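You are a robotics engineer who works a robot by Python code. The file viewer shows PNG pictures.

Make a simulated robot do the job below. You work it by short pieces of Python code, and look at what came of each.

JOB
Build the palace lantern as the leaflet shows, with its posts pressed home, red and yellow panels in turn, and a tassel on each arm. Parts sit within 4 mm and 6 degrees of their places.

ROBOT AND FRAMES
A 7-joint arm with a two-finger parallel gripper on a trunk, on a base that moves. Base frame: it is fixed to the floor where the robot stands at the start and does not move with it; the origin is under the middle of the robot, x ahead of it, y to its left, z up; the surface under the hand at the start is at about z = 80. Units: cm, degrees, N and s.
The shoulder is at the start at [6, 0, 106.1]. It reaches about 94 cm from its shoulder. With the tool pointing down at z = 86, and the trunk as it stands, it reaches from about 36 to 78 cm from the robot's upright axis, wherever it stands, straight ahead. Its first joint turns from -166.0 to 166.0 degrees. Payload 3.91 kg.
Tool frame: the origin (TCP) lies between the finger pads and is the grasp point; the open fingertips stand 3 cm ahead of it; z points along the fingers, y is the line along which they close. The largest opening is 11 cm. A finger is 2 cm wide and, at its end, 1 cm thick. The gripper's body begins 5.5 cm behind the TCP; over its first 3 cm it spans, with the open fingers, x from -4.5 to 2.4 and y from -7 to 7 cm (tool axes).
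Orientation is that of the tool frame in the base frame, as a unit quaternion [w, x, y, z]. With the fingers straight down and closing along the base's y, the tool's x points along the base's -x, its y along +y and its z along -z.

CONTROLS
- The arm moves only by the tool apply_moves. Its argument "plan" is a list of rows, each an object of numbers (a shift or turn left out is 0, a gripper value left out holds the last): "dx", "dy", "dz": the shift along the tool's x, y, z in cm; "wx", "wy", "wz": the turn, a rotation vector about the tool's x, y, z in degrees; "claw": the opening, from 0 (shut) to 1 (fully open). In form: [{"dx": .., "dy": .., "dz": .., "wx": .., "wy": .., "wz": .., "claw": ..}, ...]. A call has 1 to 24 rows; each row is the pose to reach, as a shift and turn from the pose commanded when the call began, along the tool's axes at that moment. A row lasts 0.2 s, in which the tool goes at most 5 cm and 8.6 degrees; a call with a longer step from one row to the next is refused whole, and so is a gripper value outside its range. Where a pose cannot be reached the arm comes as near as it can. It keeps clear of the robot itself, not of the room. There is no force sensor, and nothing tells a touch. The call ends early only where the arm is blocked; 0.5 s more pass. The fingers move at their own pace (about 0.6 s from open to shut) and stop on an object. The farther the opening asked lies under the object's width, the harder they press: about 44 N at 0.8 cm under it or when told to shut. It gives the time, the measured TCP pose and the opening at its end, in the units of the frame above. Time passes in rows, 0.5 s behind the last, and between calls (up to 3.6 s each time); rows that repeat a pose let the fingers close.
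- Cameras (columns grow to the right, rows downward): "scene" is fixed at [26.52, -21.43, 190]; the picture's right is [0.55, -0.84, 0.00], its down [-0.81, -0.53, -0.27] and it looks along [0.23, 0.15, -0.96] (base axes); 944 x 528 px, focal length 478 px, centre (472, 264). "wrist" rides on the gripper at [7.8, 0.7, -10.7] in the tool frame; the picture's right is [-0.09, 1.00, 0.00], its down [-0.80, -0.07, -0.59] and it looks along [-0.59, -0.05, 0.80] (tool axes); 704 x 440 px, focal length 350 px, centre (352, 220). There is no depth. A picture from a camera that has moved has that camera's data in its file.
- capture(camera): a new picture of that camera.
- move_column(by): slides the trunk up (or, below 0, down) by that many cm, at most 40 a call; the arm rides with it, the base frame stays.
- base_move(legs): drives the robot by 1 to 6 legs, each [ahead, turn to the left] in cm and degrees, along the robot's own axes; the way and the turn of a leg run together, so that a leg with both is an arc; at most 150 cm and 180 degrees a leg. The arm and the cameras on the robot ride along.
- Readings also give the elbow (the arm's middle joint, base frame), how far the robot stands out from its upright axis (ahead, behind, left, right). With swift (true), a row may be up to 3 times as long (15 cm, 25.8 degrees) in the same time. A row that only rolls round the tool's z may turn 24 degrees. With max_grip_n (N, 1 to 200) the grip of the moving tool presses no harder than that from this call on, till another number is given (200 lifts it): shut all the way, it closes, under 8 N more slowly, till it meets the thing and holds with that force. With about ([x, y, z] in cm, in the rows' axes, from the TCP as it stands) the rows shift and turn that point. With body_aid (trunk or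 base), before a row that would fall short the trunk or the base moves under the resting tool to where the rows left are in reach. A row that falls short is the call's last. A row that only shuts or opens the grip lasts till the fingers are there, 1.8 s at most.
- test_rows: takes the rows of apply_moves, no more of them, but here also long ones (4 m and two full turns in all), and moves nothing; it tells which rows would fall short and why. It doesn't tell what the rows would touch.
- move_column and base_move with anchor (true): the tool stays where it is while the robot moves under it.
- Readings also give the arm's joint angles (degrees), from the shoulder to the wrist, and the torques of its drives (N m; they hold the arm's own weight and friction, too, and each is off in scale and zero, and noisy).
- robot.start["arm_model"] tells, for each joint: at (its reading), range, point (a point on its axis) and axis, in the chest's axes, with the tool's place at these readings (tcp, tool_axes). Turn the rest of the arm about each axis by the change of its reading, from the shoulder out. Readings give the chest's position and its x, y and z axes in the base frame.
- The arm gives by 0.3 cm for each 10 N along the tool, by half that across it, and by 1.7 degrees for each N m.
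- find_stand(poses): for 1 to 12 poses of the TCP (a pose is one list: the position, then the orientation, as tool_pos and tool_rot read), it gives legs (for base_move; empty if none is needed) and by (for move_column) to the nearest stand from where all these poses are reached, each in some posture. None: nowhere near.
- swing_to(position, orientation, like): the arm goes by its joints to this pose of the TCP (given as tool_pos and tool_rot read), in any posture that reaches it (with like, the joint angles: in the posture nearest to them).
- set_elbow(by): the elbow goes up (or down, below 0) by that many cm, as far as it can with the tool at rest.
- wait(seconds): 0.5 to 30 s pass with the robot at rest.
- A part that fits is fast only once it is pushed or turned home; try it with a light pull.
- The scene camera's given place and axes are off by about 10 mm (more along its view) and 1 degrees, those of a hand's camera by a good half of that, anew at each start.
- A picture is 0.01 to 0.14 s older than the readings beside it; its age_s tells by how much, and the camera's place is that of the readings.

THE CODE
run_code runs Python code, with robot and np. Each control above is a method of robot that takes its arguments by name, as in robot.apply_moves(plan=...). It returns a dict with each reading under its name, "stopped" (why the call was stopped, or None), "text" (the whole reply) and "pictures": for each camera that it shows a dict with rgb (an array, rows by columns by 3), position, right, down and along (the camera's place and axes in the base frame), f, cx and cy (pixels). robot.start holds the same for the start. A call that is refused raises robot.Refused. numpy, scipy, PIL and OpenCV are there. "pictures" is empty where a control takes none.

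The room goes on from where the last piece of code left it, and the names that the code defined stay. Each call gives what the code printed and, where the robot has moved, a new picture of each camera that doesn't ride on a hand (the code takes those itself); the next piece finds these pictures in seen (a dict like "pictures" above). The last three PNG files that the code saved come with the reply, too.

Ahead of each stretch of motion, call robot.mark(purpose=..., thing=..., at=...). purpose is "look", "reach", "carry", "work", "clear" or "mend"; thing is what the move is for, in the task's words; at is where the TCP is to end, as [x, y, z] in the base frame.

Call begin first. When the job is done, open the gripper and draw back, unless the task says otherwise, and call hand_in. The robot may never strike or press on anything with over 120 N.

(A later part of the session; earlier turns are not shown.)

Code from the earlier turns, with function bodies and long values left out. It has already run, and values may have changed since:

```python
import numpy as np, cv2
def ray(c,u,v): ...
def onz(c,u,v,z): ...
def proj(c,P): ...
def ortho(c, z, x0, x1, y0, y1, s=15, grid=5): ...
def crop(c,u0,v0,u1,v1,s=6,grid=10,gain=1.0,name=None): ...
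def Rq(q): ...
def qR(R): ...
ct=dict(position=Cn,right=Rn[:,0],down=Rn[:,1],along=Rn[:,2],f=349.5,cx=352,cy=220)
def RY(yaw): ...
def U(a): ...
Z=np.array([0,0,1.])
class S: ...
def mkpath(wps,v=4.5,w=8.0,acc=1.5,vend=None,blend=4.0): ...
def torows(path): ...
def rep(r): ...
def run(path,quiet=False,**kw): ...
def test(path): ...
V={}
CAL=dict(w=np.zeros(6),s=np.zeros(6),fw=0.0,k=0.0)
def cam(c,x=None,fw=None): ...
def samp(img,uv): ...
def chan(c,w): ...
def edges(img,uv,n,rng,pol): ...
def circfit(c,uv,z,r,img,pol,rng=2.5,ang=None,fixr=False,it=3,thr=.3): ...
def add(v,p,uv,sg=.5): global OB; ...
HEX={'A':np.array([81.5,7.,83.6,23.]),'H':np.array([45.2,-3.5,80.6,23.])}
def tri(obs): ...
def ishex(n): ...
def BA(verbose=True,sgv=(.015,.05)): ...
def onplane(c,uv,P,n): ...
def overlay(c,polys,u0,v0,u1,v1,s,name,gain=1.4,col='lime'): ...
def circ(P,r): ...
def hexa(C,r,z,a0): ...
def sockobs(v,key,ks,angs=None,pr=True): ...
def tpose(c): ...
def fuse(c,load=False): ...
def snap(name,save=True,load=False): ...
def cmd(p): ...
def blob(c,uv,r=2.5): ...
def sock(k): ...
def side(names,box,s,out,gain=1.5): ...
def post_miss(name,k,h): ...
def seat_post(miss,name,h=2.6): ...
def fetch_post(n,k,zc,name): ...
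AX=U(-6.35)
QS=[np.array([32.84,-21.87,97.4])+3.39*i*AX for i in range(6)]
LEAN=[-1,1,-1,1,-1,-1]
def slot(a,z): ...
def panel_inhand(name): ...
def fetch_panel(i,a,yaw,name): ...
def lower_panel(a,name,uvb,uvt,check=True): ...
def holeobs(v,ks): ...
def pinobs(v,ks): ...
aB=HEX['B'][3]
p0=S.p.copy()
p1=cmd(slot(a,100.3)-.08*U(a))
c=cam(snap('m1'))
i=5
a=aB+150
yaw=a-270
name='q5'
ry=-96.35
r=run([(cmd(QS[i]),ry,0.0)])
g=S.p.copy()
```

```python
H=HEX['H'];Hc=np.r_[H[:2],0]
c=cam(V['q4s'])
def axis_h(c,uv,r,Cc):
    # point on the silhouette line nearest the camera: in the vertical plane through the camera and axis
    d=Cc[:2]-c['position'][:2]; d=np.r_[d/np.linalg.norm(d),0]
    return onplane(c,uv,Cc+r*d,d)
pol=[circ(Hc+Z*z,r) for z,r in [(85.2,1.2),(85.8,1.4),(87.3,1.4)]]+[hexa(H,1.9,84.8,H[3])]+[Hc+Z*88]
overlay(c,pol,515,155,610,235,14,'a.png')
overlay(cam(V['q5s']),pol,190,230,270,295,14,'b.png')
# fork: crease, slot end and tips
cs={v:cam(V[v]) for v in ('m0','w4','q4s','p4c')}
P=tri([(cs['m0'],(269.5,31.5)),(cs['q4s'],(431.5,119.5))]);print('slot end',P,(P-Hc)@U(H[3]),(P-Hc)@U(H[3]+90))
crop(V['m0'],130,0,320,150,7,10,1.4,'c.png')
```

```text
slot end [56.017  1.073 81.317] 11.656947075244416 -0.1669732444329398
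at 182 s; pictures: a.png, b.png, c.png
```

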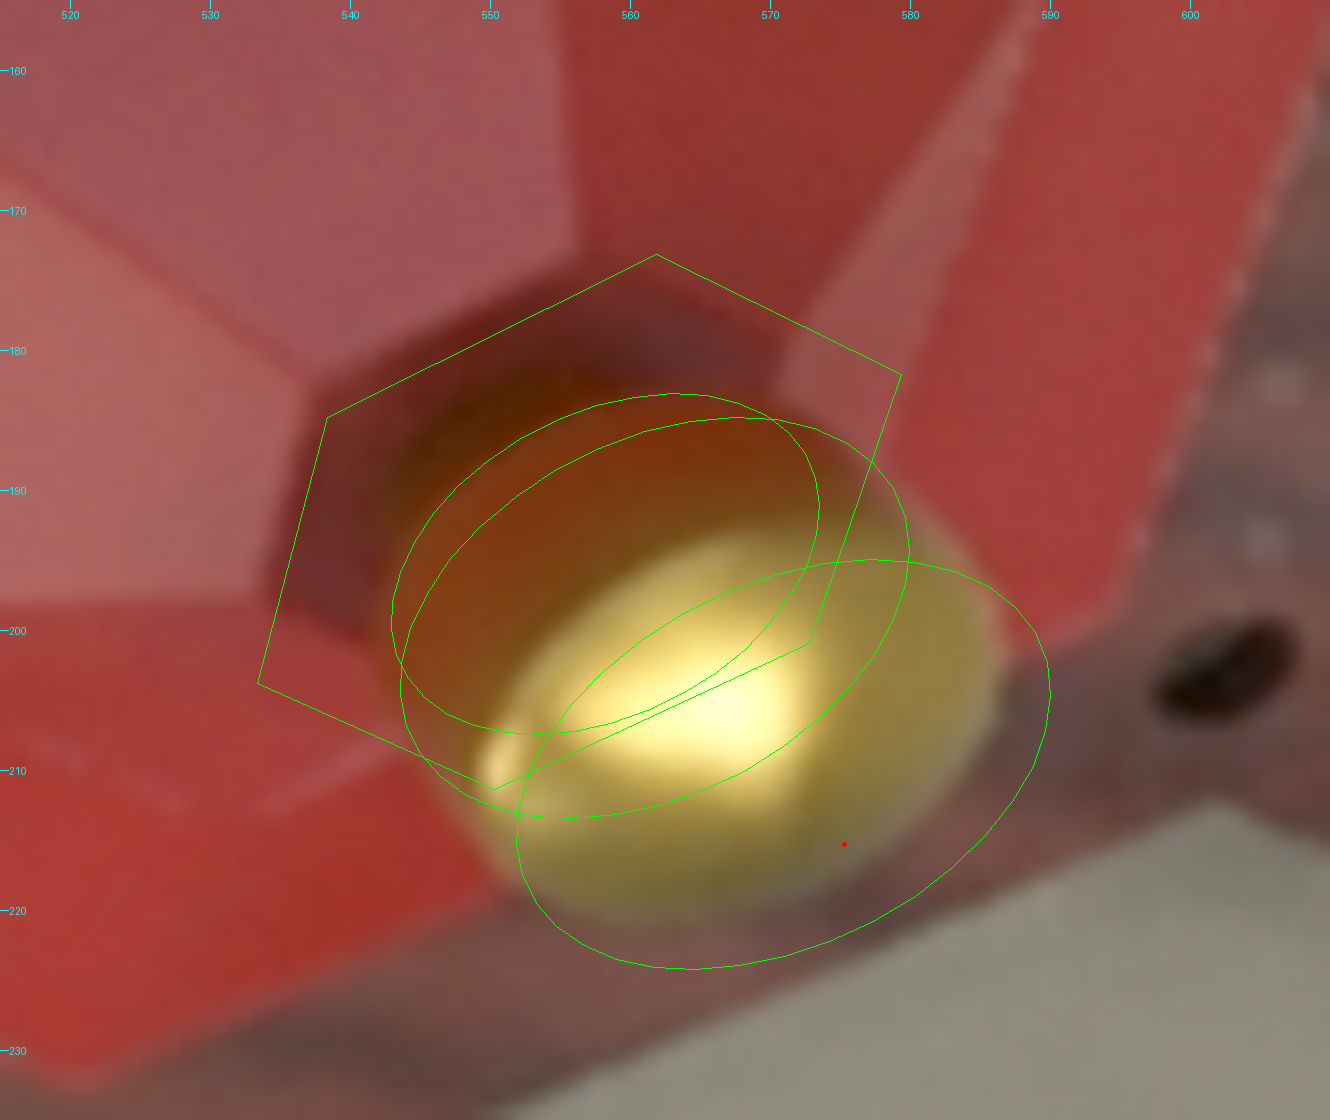

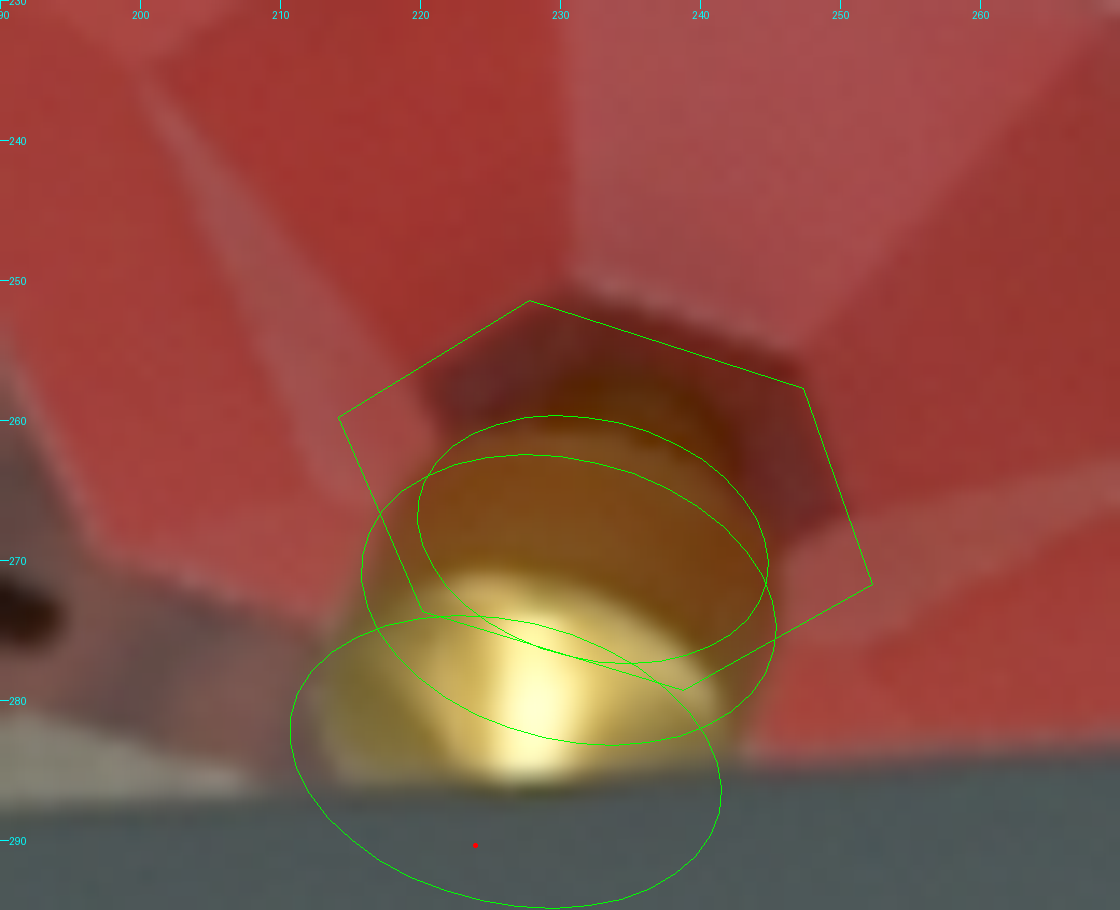

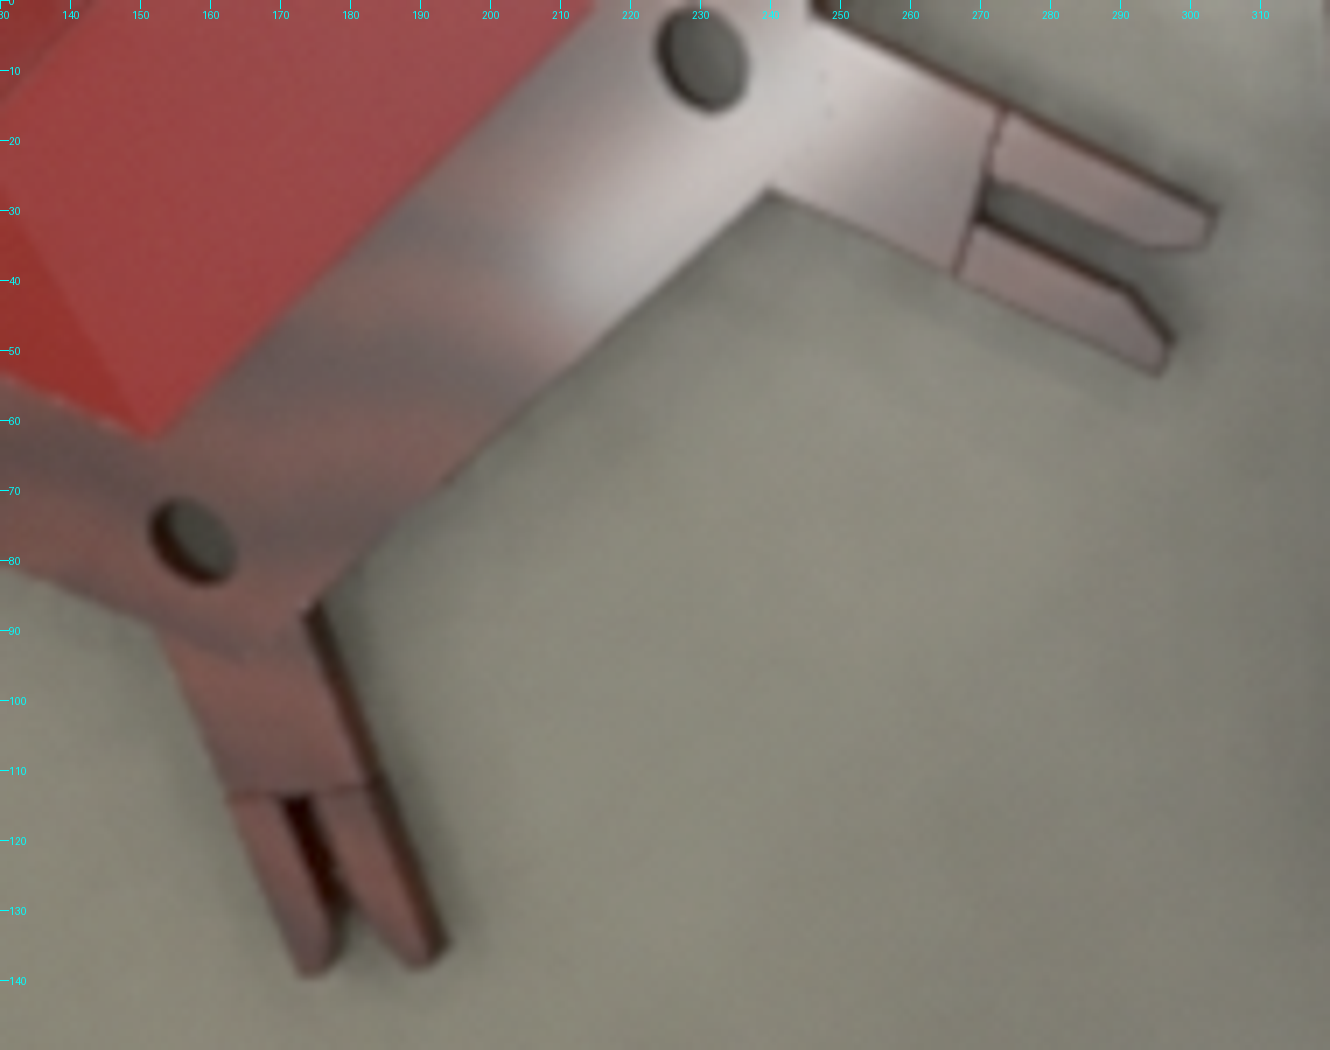

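```python
g=np.r_[H[:2],87.9]
robot.mark(purpose='reach',thing='roof',at=g.tolist())
r=run(mkpath([(np.r_[S.p[:2],107],S.yaw,1.6),(cmd(np.r_[g[:2],105]),-96.2,4.6),(cmd(g),-96.2,4.6)],blend=[2.5,5],vend=.5))
snap('r0',save=False)
r=run([(S.p,S.yaw,0.0)],max_grip_n=40)
c=cam(snap('r1'))
def holes(c,z,ctr,ang,ks):
    img=chan(c,[1,0,0]);out={}
    for k in ks:
        P=np.r_[ctr[:2],z]+CAL['R']*U(ang+60*k); o=circfit(c,proj(c,P),z,.5,img,1,rng=3.)
        print(k,o[0],(o[1]-P)[:2],'r %.3f rms %.3f ok %.2f'%o[2:]); out[k]=o
    return out
h0=holes(cam(V['r0']),H[2],H,H[3],[0,2,3,5]); h1=holes(c,H[2],H,H[3],[0,2,3,5])
```

```text
t 185.0 pos [45.31, -3.48, 87.89] err [ 0.021  0.081 -0.05 ] rot err [0.085 0.077 0.038] open 4.68 stopped None
   q [5.4, 42.1, 0.3, 125.4, -0.2, 12.6, 91.3] tq [-0.51, -26.04, -0.12, -3.66, 0.01, -0.01, 0.08] elbow [34.2, -2.92, 141.96] chest [0.02, 0.11, 116.09]
t 185.6 pos [45.31, -3.47, 87.88] err [ 0.021  0.091 -0.06 ] rot err [0.094 0.238 0.038] open 2.7 stopped None
   q [5.4, 42.1, 0.3, 125.4, -0.2, 12.6, 91.3] tq [-0.23, -25.36, 0.34, -3.84, -0.02, -0.18, 0.02] elbow [34.2, -2.92, 141.96] chest [0.02, 0.11, 116.09]
0 [506.334  35.768] [-0.07  -0.044] r 0.500 rms 0.004 ok 0.88
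2 [187.924  64.642] [-0.027 -0.028] r 0.499 rms 0.004 ok 1.00
3 [237.657 211.996] [-0.043 -0.007] r 0.498 rms 0.009 ok 0.55
5 [480.802 195.245] [-0.077 -0.027] r 0.490 rms 0.009 ok 1.00
0 [507.692  35.678] [-0.025 -0.044] r 0.503 rms 0.004 ok 0.87
2 [189.132  64.57 ] [ 0.017 -0.031] r 0.500 rms 0.004 ok 0.98
3 [238.551 211.872] [-0.001 -0.008] r 0.490 rms 0.005 ok 1.00
5 [481.832 195.254] [-0.031 -0.025] r 0.491 rms 0.010 ok 1.00
at 186 s; pictures: scene, r1.png
```

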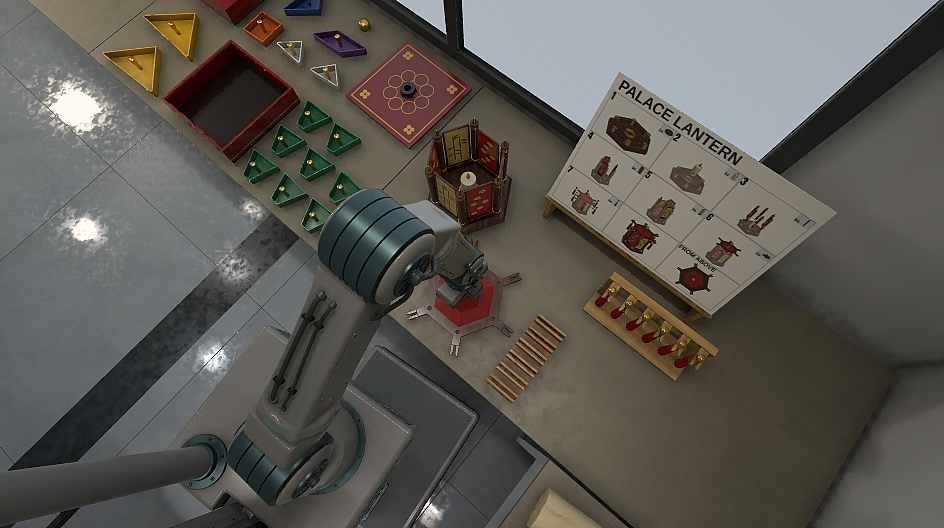

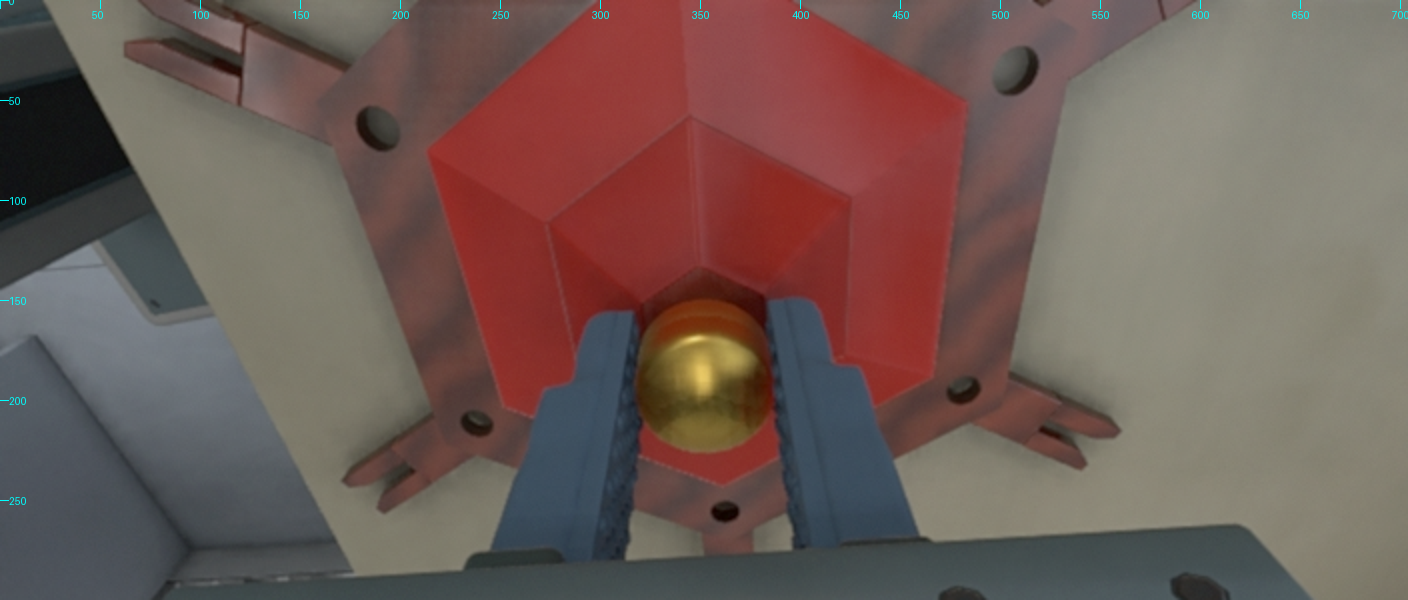

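```python
for k in (0,2,3,5): add('r0','H%d'%k,h0[k][0],.3)
B=HEX['B']
tgt=np.r_[B[:2],106.7]; yaw=-96.2+(B[3]-H[3])
robot.mark(purpose='carry',thing='roof',at=tgt.tolist())
r=run(mkpath([(np.r_[S.p[:2],114],S.yaw),(cmd(np.r_[tgt[:2],114]),yaw),(cmd(np.r_[tgt[:2],109.6]),yaw)],v=3.6,acc=1.1,blend=[4,2.5],vend=.4))
c=cam(snap('r2'))
zt_=c['fp'][2]-(V['r1']['fp'][2]-H[2])
h2=holes(c,zt_,B,B[3],[0,2,3,4,5])
print([h2[k][0]-h1[k][0] for k in h1])
```

```text
t 190.3 pos [67.28, 9.85, 109.71] err [0.06 0.03 0.07] rot err [ 0.104  0.4   -0.025] open 2.69 stopped None
   q [-7.0, 43.2, 3.7, 71.4, -2.7, 65.8, 107.5] tq [-0.46, -34.55, 0.65, -10.9, -0.01, -0.05, 0.0] elbow [34.49, 3.91, 141.18] chest [0.04, 0.12, 116.1]
0 [507.511  36.048] [-0.035 -0.07 ] r 0.495 rms 0.010 ok 0.55
2 [189.054  64.545] [ 0.014 -0.047] r 0.505 rms 0.006 ok 0.55
3 [238.456 212.089] [-0.022 -0.054] r 0.481 rms 0.015 ok 0.65
4 [362.55  256.061] [-0.026 -0.052] r 0.467 rms 0.023 ok 0.72
5 [481.703 195.275] [-0.038 -0.035] r 0.483 rms 0.006 ok 0.63
[array([-0.182,  0.37 ]), array([-0.078, -0.025]), array([-0.094,  0.217]), array([-0.129,  0.021])]
at 190 s; pictures: scene, r2.png
```

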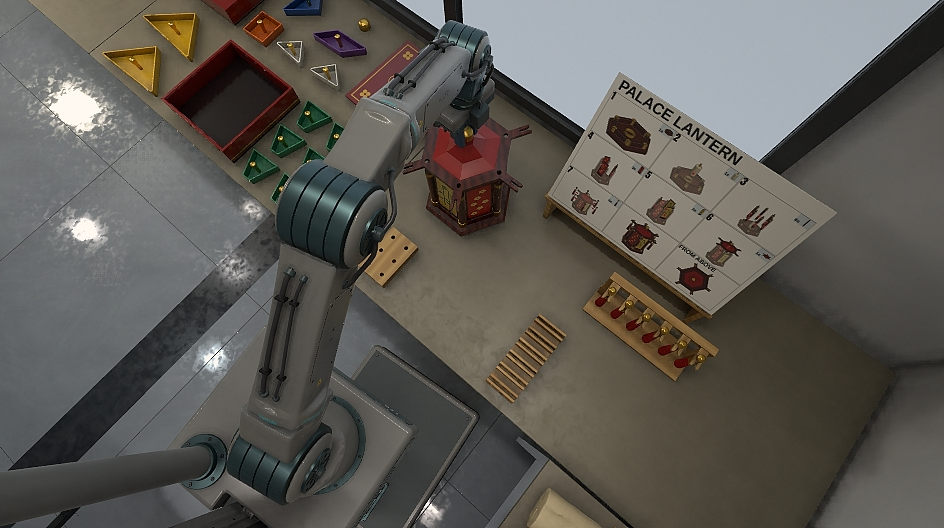

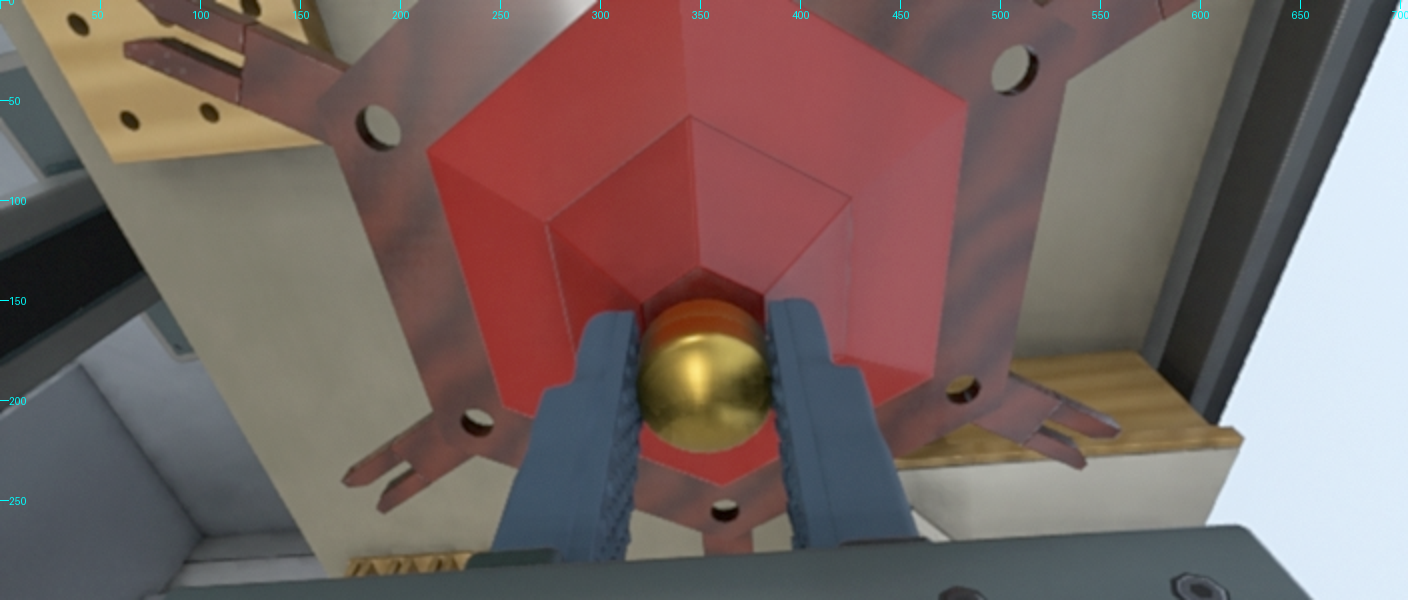

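```python
r=run(mkpath([(np.r_[S.p[:2]+[.02,.04],106.55],S.yaw)],v=.6,acc=.4,vend=.2))
c=cam(snap('r3',load=True))
```

```text
t 192.0 pos [67.15, 9.84, 107.03] err [-0.09 -0.02  0.48] rot err [ 0.019  0.324 -0.025] open 2.69 stopped None
   q [-7.2, 44.7, 3.4, 73.3, -2.6, 62.3, 107.5] tq [0.5, -25.72, 0.07, -7.04, -0.13, -0.18, -0.07] elbow [35.03, 3.69, 140.56] chest [-0.04, -0.0, 116.21]
at 192 s; pictures: scene, r3.png
```

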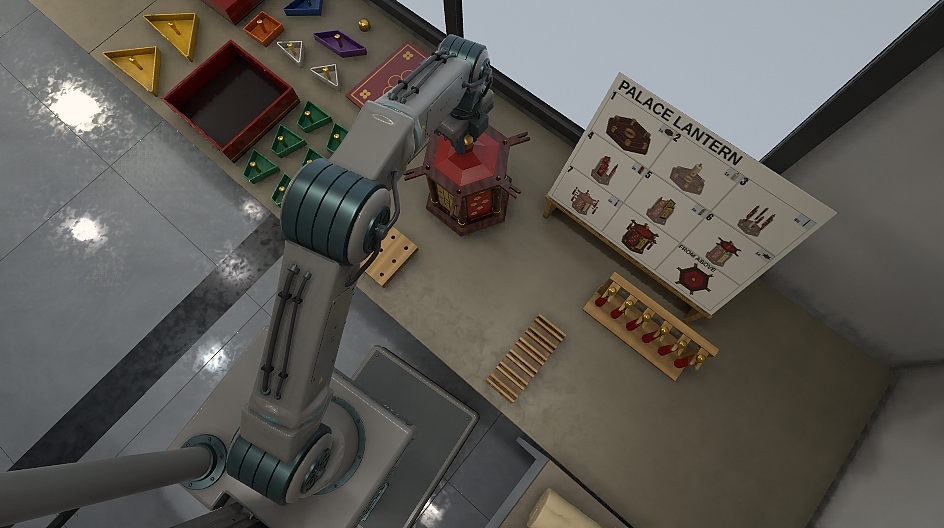

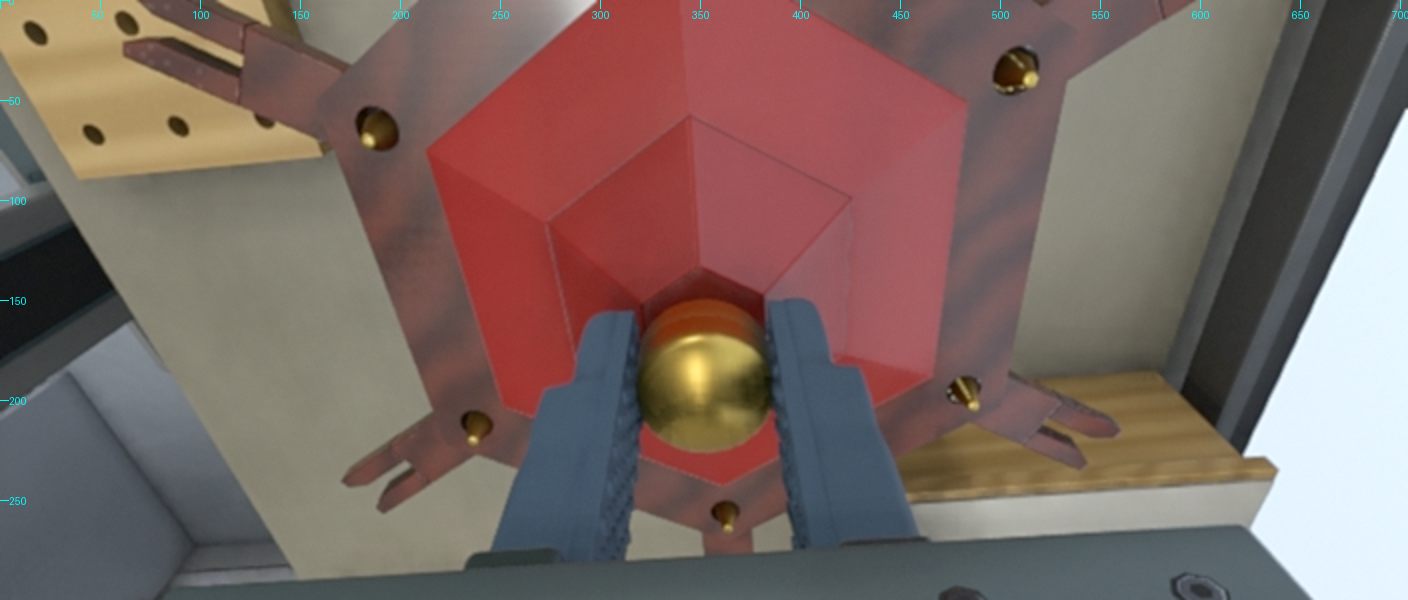

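```python
robot.mark(purpose='work',thing='roof',at=[67.2,9.9,107.0])
p=S.p.copy()
r=run([(p-Z*.2,S.yaw,0),(p-Z*.35,S.yaw,0)])
c=cam(snap('r4',save=False,load=True)); print(V['r3']['fp'],V['r4']['fp'])
crop(V['w6'],0,140,220,300,7,10,1.5,'a.png')
crop(V['w1'],0,60,150,210,9,10,1.5,'b.png')
```

```text
t 192.5 pos [67.15, 9.84, 107.03] err [-0.09 -0.02  0.83] rot err [ 0.019  0.324 -0.025] open 2.69 stopped None
   q [-7.2, 44.8, 3.4, 73.1, -2.6, 62.3, 107.5] tq [0.29, -20.66, -0.17, -4.83, -0.11, -0.23, -0.09] elbow [35.03, 3.69, 140.56] chest [-0.09, -0.01, 116.21]
[ 67.14    9.894 106.997] [ 67.14    9.89  107.001]
at 193 s; pictures: scene, a.png, b.png
```

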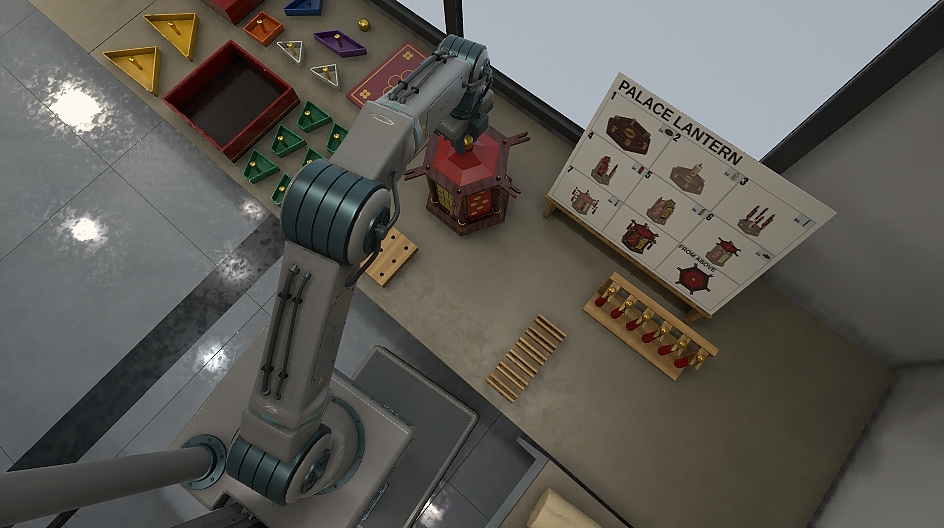

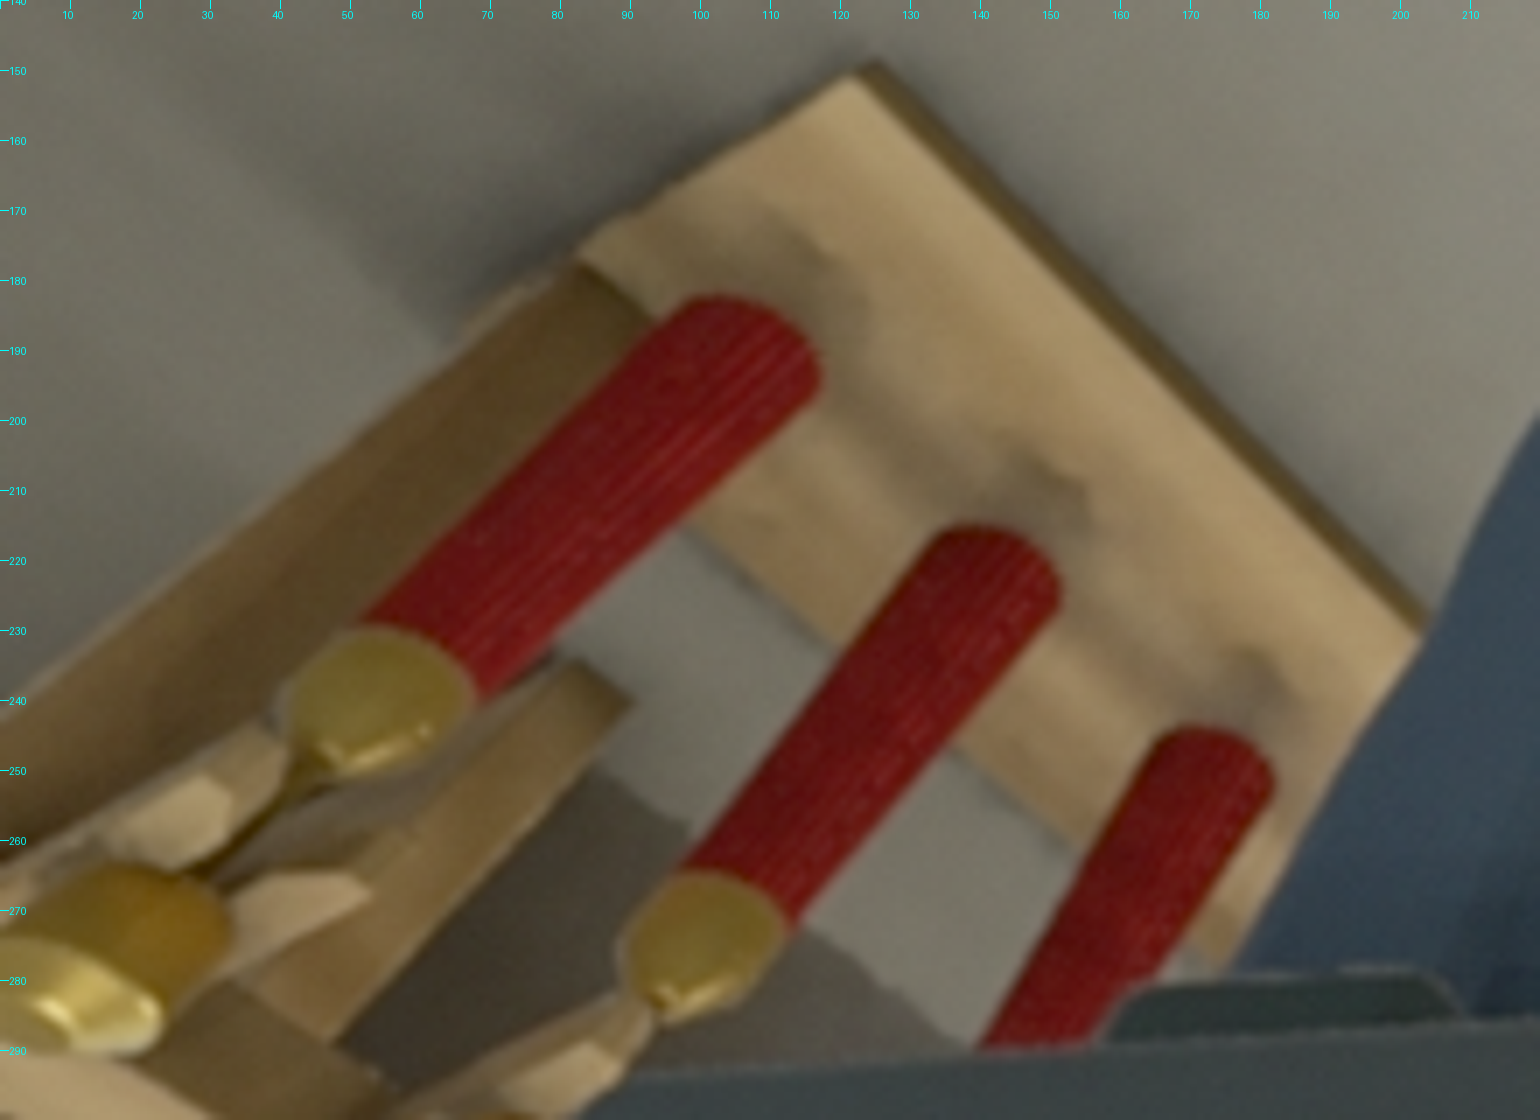

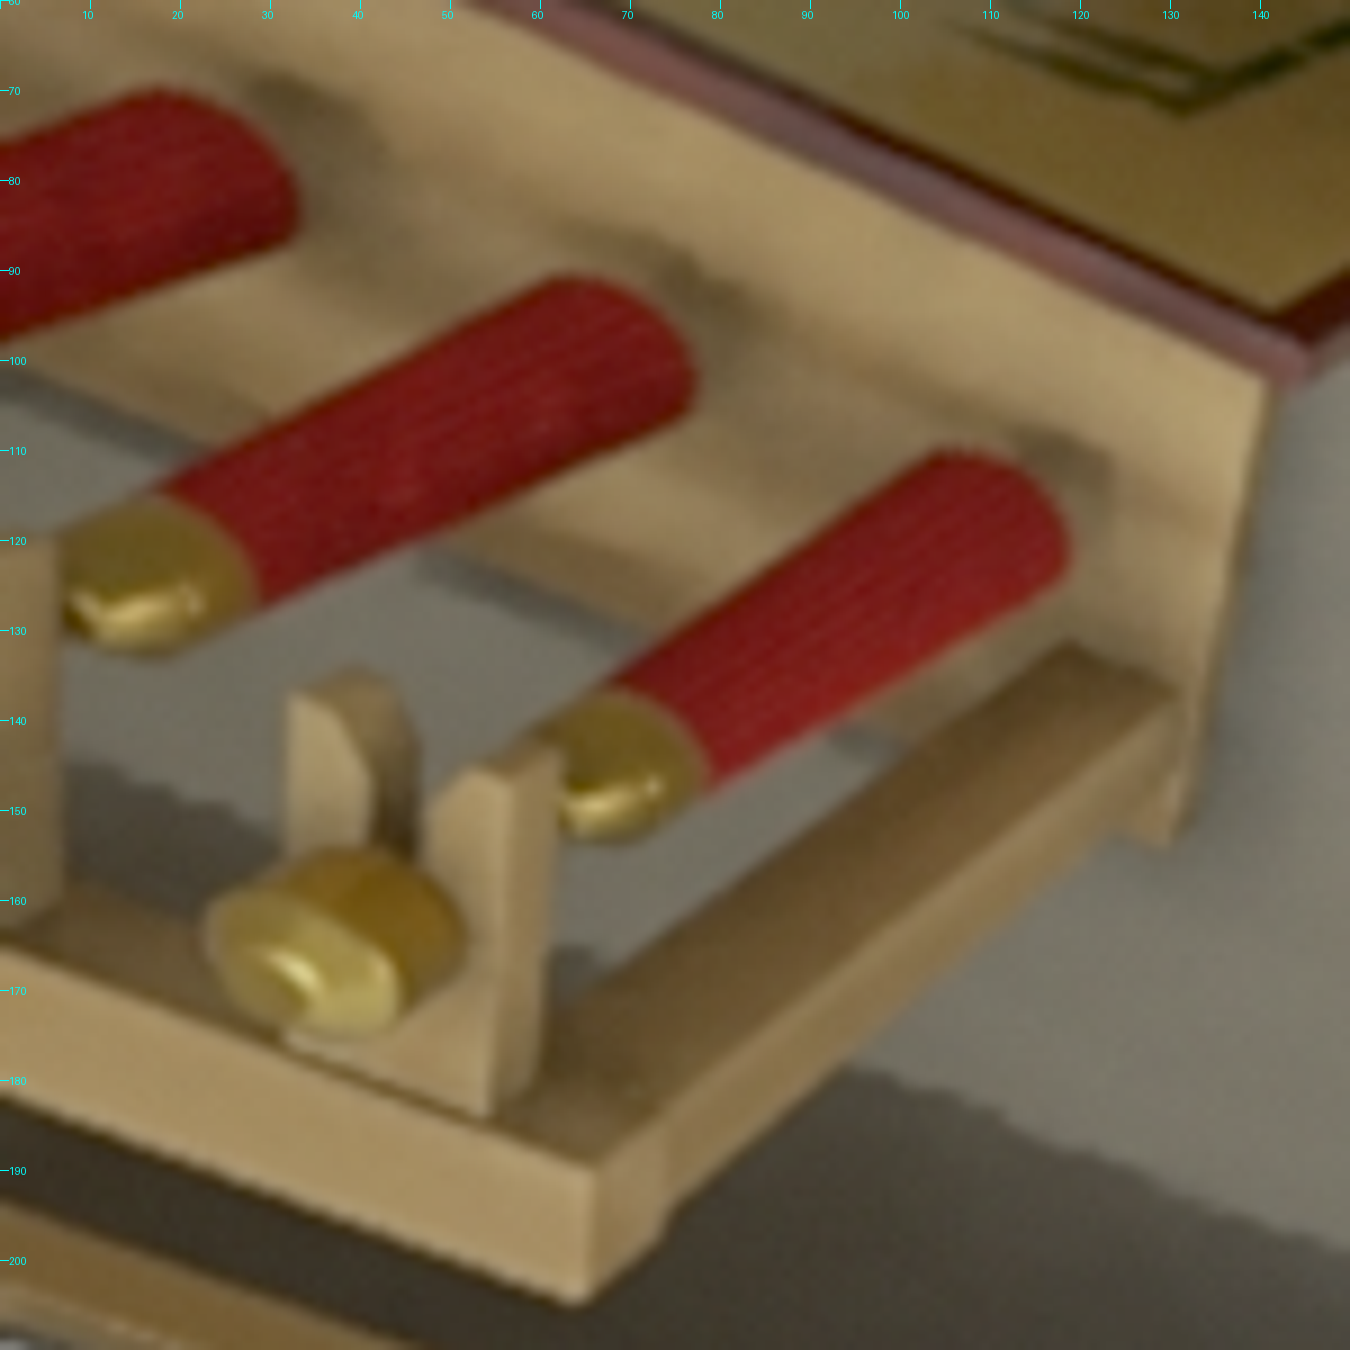

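```python
cs0=cam(V['s0']);c1=cam(V['w1']);c6=cam(V['w6'])
for n,o in [('bar fl',[(c1,(66,189.5)),(cs0,(609.7,277.7))]),('bar bl',[(c1,(64.5,204.5)),(cs0,(614.8,271.7))]),('tip',[(c1,(56.5,146)),(cs0,(601.7,297))]),('root',[(c1,(54.5,184)),(cs0,(613.5,281.8))]),('head0',[(c1,(34,166)),(cs0,(612.3,290.2))]),('head5',[(c6,(8,283)),(cs0,(701,358.5))])]: print(n,tri(o))
HS=[(612.3,290.2),(629.5,303.5),(646.7,317),(664.5,330.7),(682.7,344.3),(701,358.5)]
for h in HS: print(onz(cs0,*h,94.6))
Bc=np.r_[B[:2],0]
for k in range(6):
    P=Bc+16*U(B[3]+60*k)+Z*103.6; print(k,P,np.linalg.norm(P+Z*20.5-[6,0,116.15]))
def q_(yaw): return [round(x,4) for x in qR(RY(yaw))]
poses=[list(map(float,Bc+16*U(B[3]+60*k)+Z*104))+q_(-6.4) for k in range(6)]+[list(map(float,onz(cs0,*HS[i],94.6)+Z*4))+q_(-6.4) for i in (0,5)]
print(robot.find_stand(poses=poses)['text'])
print(S.last['stands out'])
```

```text
bar fl [ 63.06  -28.341  92.903]
bar bl [ 64.782 -28.526  93.017]
tip [ 58.658 -28.967  92.773]
root [ 62.818 -29.368  92.827]
head0 [ 60.601 -30.01   93.965]
head5 [ 58.172 -50.839  94.148]
[ 60.449 -29.894  94.6  ]
[ 59.946 -34.068  94.6  ]
[ 59.415 -38.187  94.6  ]
[ 58.925 -42.347  94.6  ]
[ 58.503 -46.489  94.6  ]
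[ 57.995 -50.624  94.6  ]
0 [ 81.899  16.256 103.6  ] 78.0262689085321
1 [ 69.047  25.785 103.6  ] 68.5781373013428
2 [ 54.367  19.42  103.6  ] 52.72318324715951
3 [ 52.541   3.524 103.6  ] 47.3460126279926
4 [ 65.393  -6.005 103.6  ] 60.22277505923131
5 [ 80.072   0.36  103.6  ] 74.49838588750119
legs: [[0.0, -18.4], [23.72, 0.0], [0.0, 3.4]]
by: 0.0
[73.0, 25.0, 25.8, 25.8]
at 193 s; pictures: scene
```

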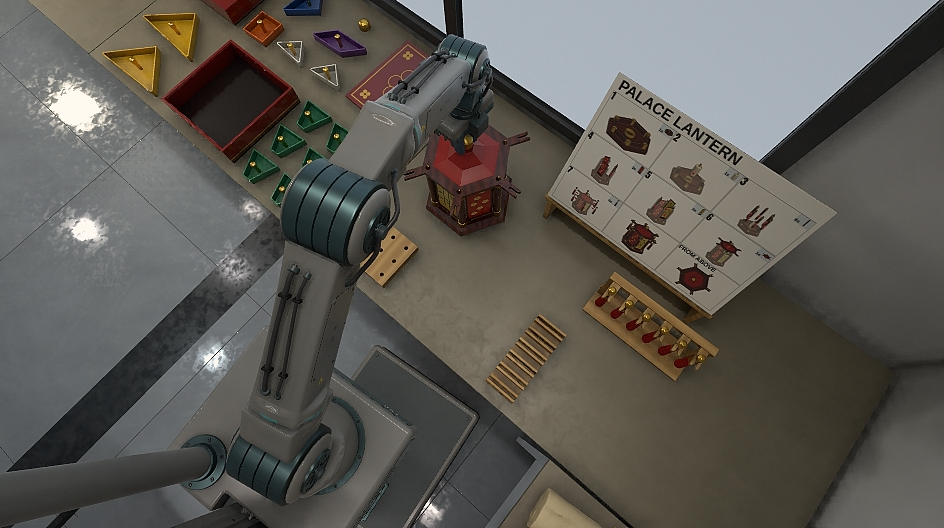

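```python
c0=cam(V['w0'])
for z in (0,3,6): print(z,onz(c0,515,22,z),onz(c0,517,15,z),onz(c0,640,69,z),onz(c0,560,65,z))
cq=cam(V['q0a']);cg=cam(V['q0g'])
print('base corner',tri([(cq,(413,169)),(cg,(413,178))]), onz(cq,413,169,20),onz(cs0,376,346,20))
print('carriage',tri([(cam(V['q5h']),(96,285)),(cam(V['s6']),(420,425))]))
for z in (80,85,90): print(z,onz(cs0,290,334,z),onz(cam(V['s1']),421,424,z))
print('table edge',onz(c0,222,62,80),onz(c0,700,75,80))
crop(V['w0'],400,0,704,90,5,20,2.0,'a.png')
crop(V['q0g'],380,0,704,300,4,20,1.6,'b.png')
crop(V['q5h'],0,0,300,300,4,20,1.6,'c.png')
```

```text
0 [37.924 26.851  0.   ] [36.047 27.098  0.   ] [55.474 71.376 -0.   ] [51.958 44.249  0.   ]
3 [37.457 25.648  3.   ] [35.625 25.888  3.   ] [54.582 69.096  3.   ] [51.151 42.625  3.   ]
6 [36.989 24.444  6.   ] [35.203 24.679  6.   ] [53.69  66.815  6.   ] [50.344 41.001  6.   ]
base corner [22.796 24.197 18.638] [22.403 23.505 20.   ] [23.542 22.033 20.   ]
carriage [ 17.429 -12.295  91.988]
80 [15.841 24.962 80.   ] [ 16.746 -11.518  80.   ]
85 [16.342 22.859 85.   ] [ 17.206 -11.947  85.   ]
90 [16.843 20.757 90.   ] [ 17.665 -12.376  90.   ]
table edge [ 26.81  -38.734  80.   ] [32.99  18.046 80.   ]
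at 193 s; pictures: a.png, b.png, c.png
```

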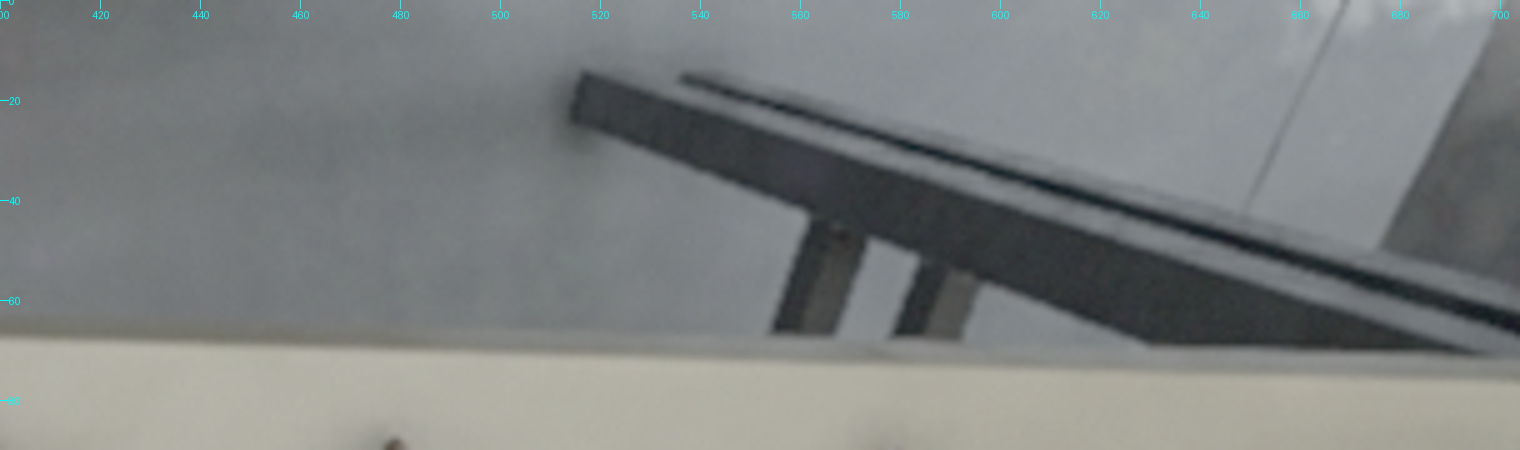

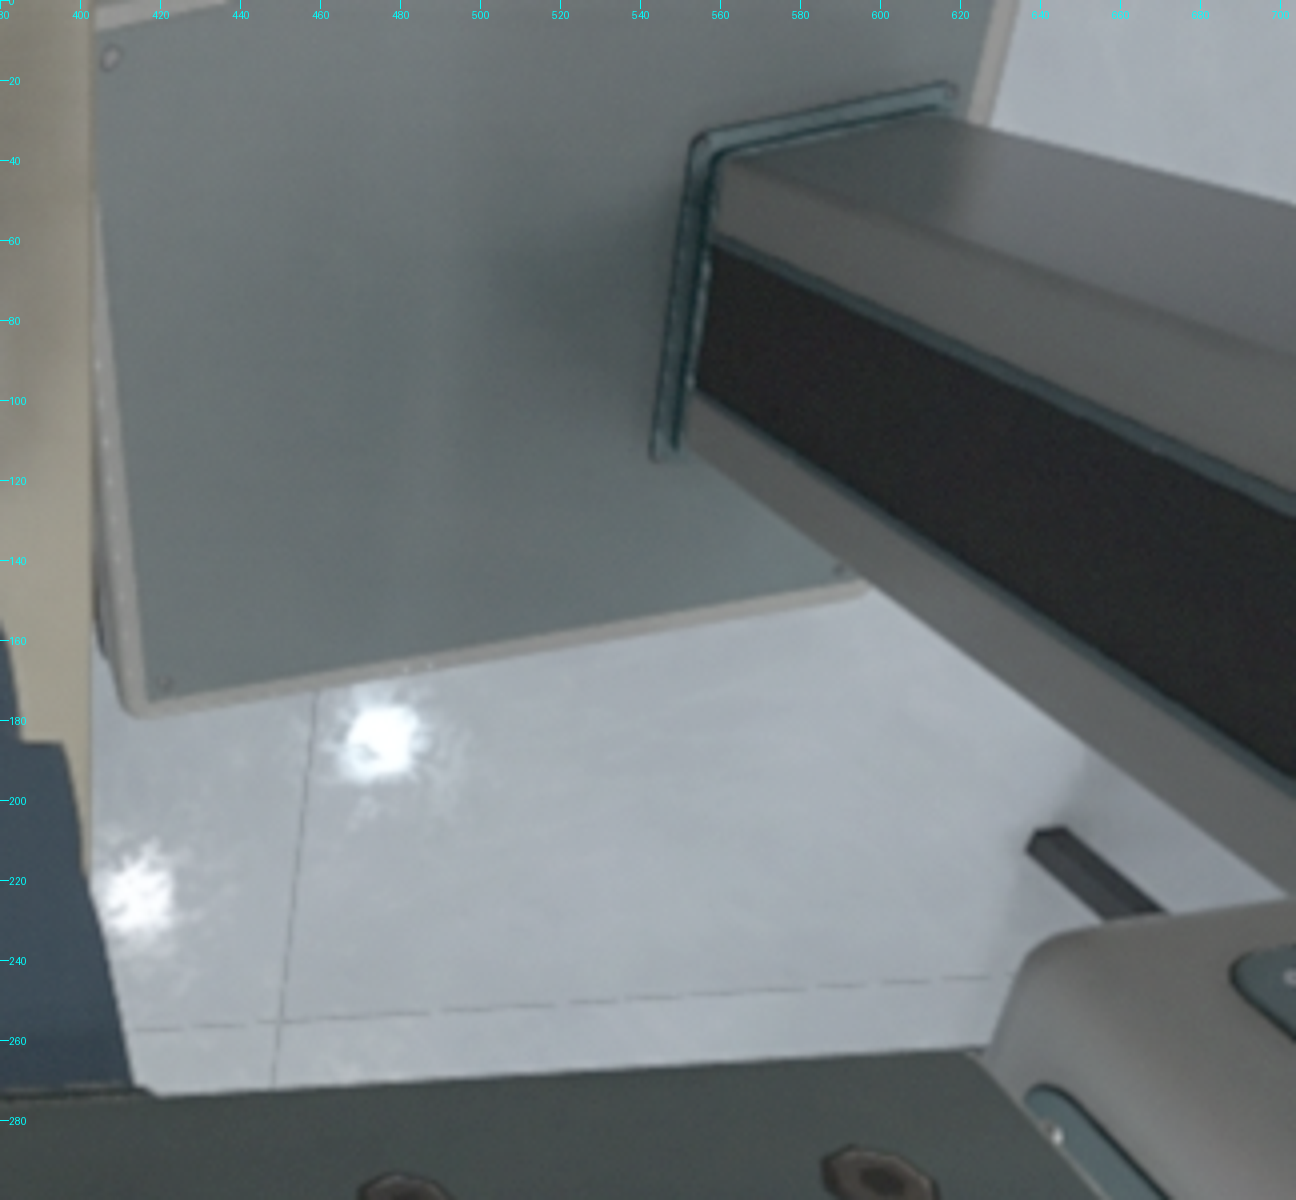

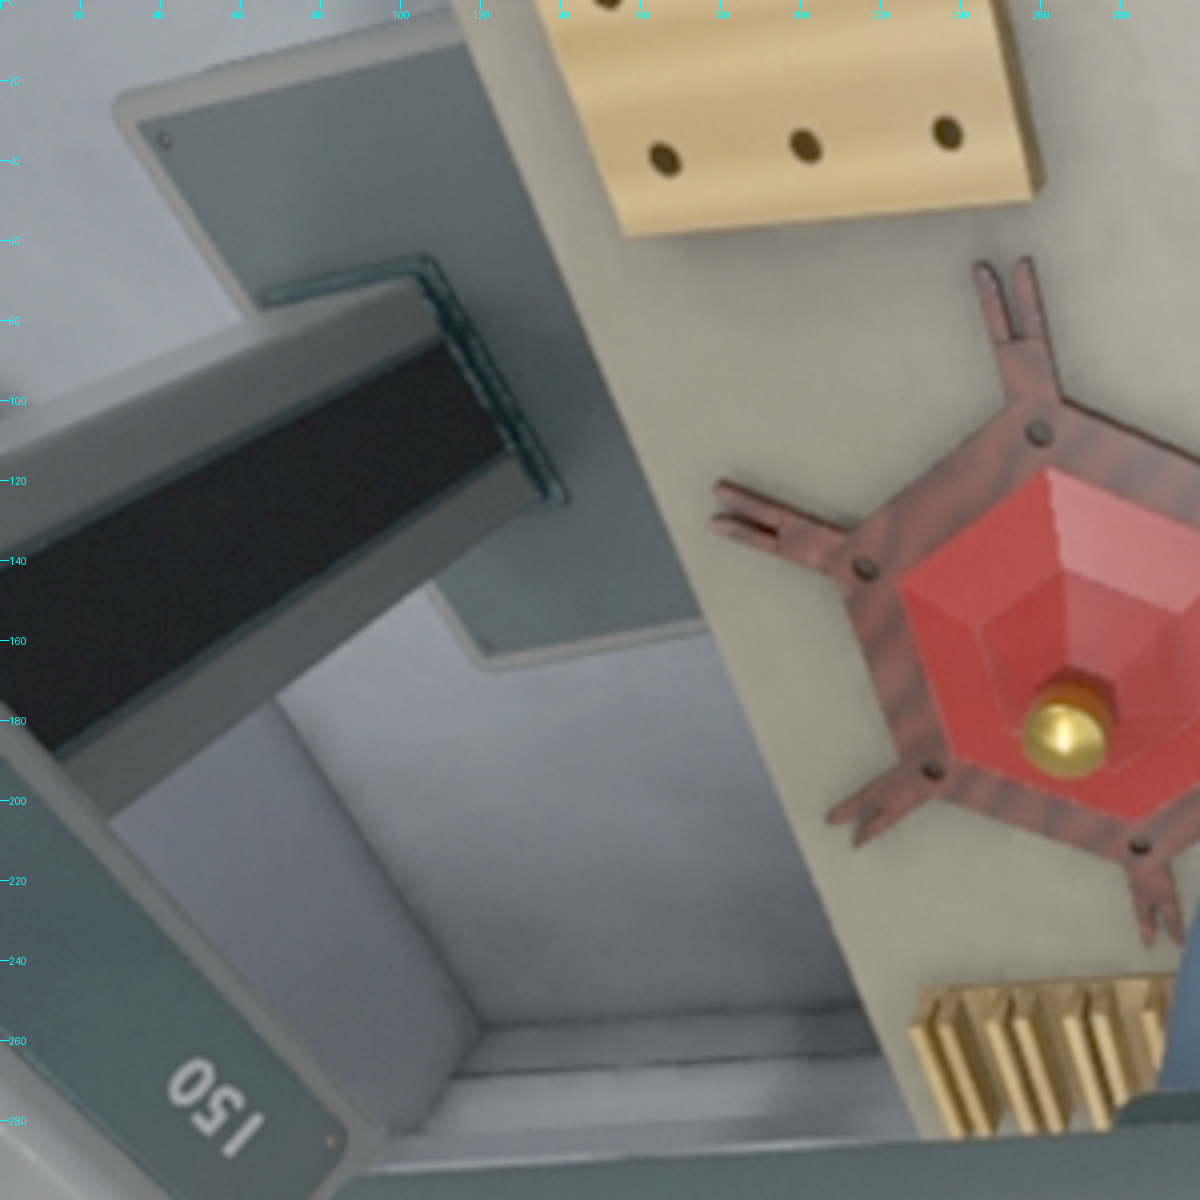

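```python
robot.mark(purpose='clear',thing='roof',at=[67.2,9.9,113.])
p=np.r_[S.p[:2],107.0]
run([(p,S.yaw,0),(p,S.yaw,4.6/11),(p,S.yaw,4.6/11)],quiet=True)
snap('r5',save=False)
robot.mark(purpose='reach',thing='tassel',at=[60.55,-30.0,96.1])
r=run(mkpath([(np.r_[S.p[:2],114],S.yaw,4.6),((51.5,-31,105.5),-6.4,3.4)],blend=3,vend=.8))
print(r['robot x, y, heading'])
c=snap('t_pre')
r0_=r
r=robot.base_move(legs=[[8.5,0]]); print(r['text'])
```

```text
t 197.2 pos [51.36, -30.99, 105.37] err [-0.14  0.01 -0.13] rot err [ 0.223 -0.127 -0.023] open 3.48 stopped None
   q [48.1, 37.1, 19.5, 92.8, -14.4, 52.7, -17.1] tq [-0.42, -28.84, 1.85, -8.26, -0.09, -0.05, 0.07] elbow [24.04, -18.4, 144.47] chest [0.1, -0.09, 116.1]
[0.11, 0.03, 0.0]
time_s: 198.8
tool_pos: [60.0, -31.11, 105.43]
tool_rot: [0.001, 0.057, 0.998, 0.002]
opening: 3.48
joint angles: [48.0, 37.1, 19.5, 92.8, -14.4, 52.7, -16.9]
joint torques: [-0.31, -28.64, 1.82, -8.11, 0.01, 0.01, -0.01]
elbow: [32.82, -18.15, 144.05]
trunk travel left (down, up): [-60.6, 0.4]
robot x, y, heading: [8.55, 0.29, -0.1]
stands out: [57.0, 25.0, 25.8, 36.9]
chest position: [8.64, -0.02, 116.03]
chest axes: [[1.0, -0.0011, 0.0002], [0.0011, 1.0, 0.0], [-0.0002, 0.0, 1.0]]
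at 199 s; pictures: scene, t_pre.png
```

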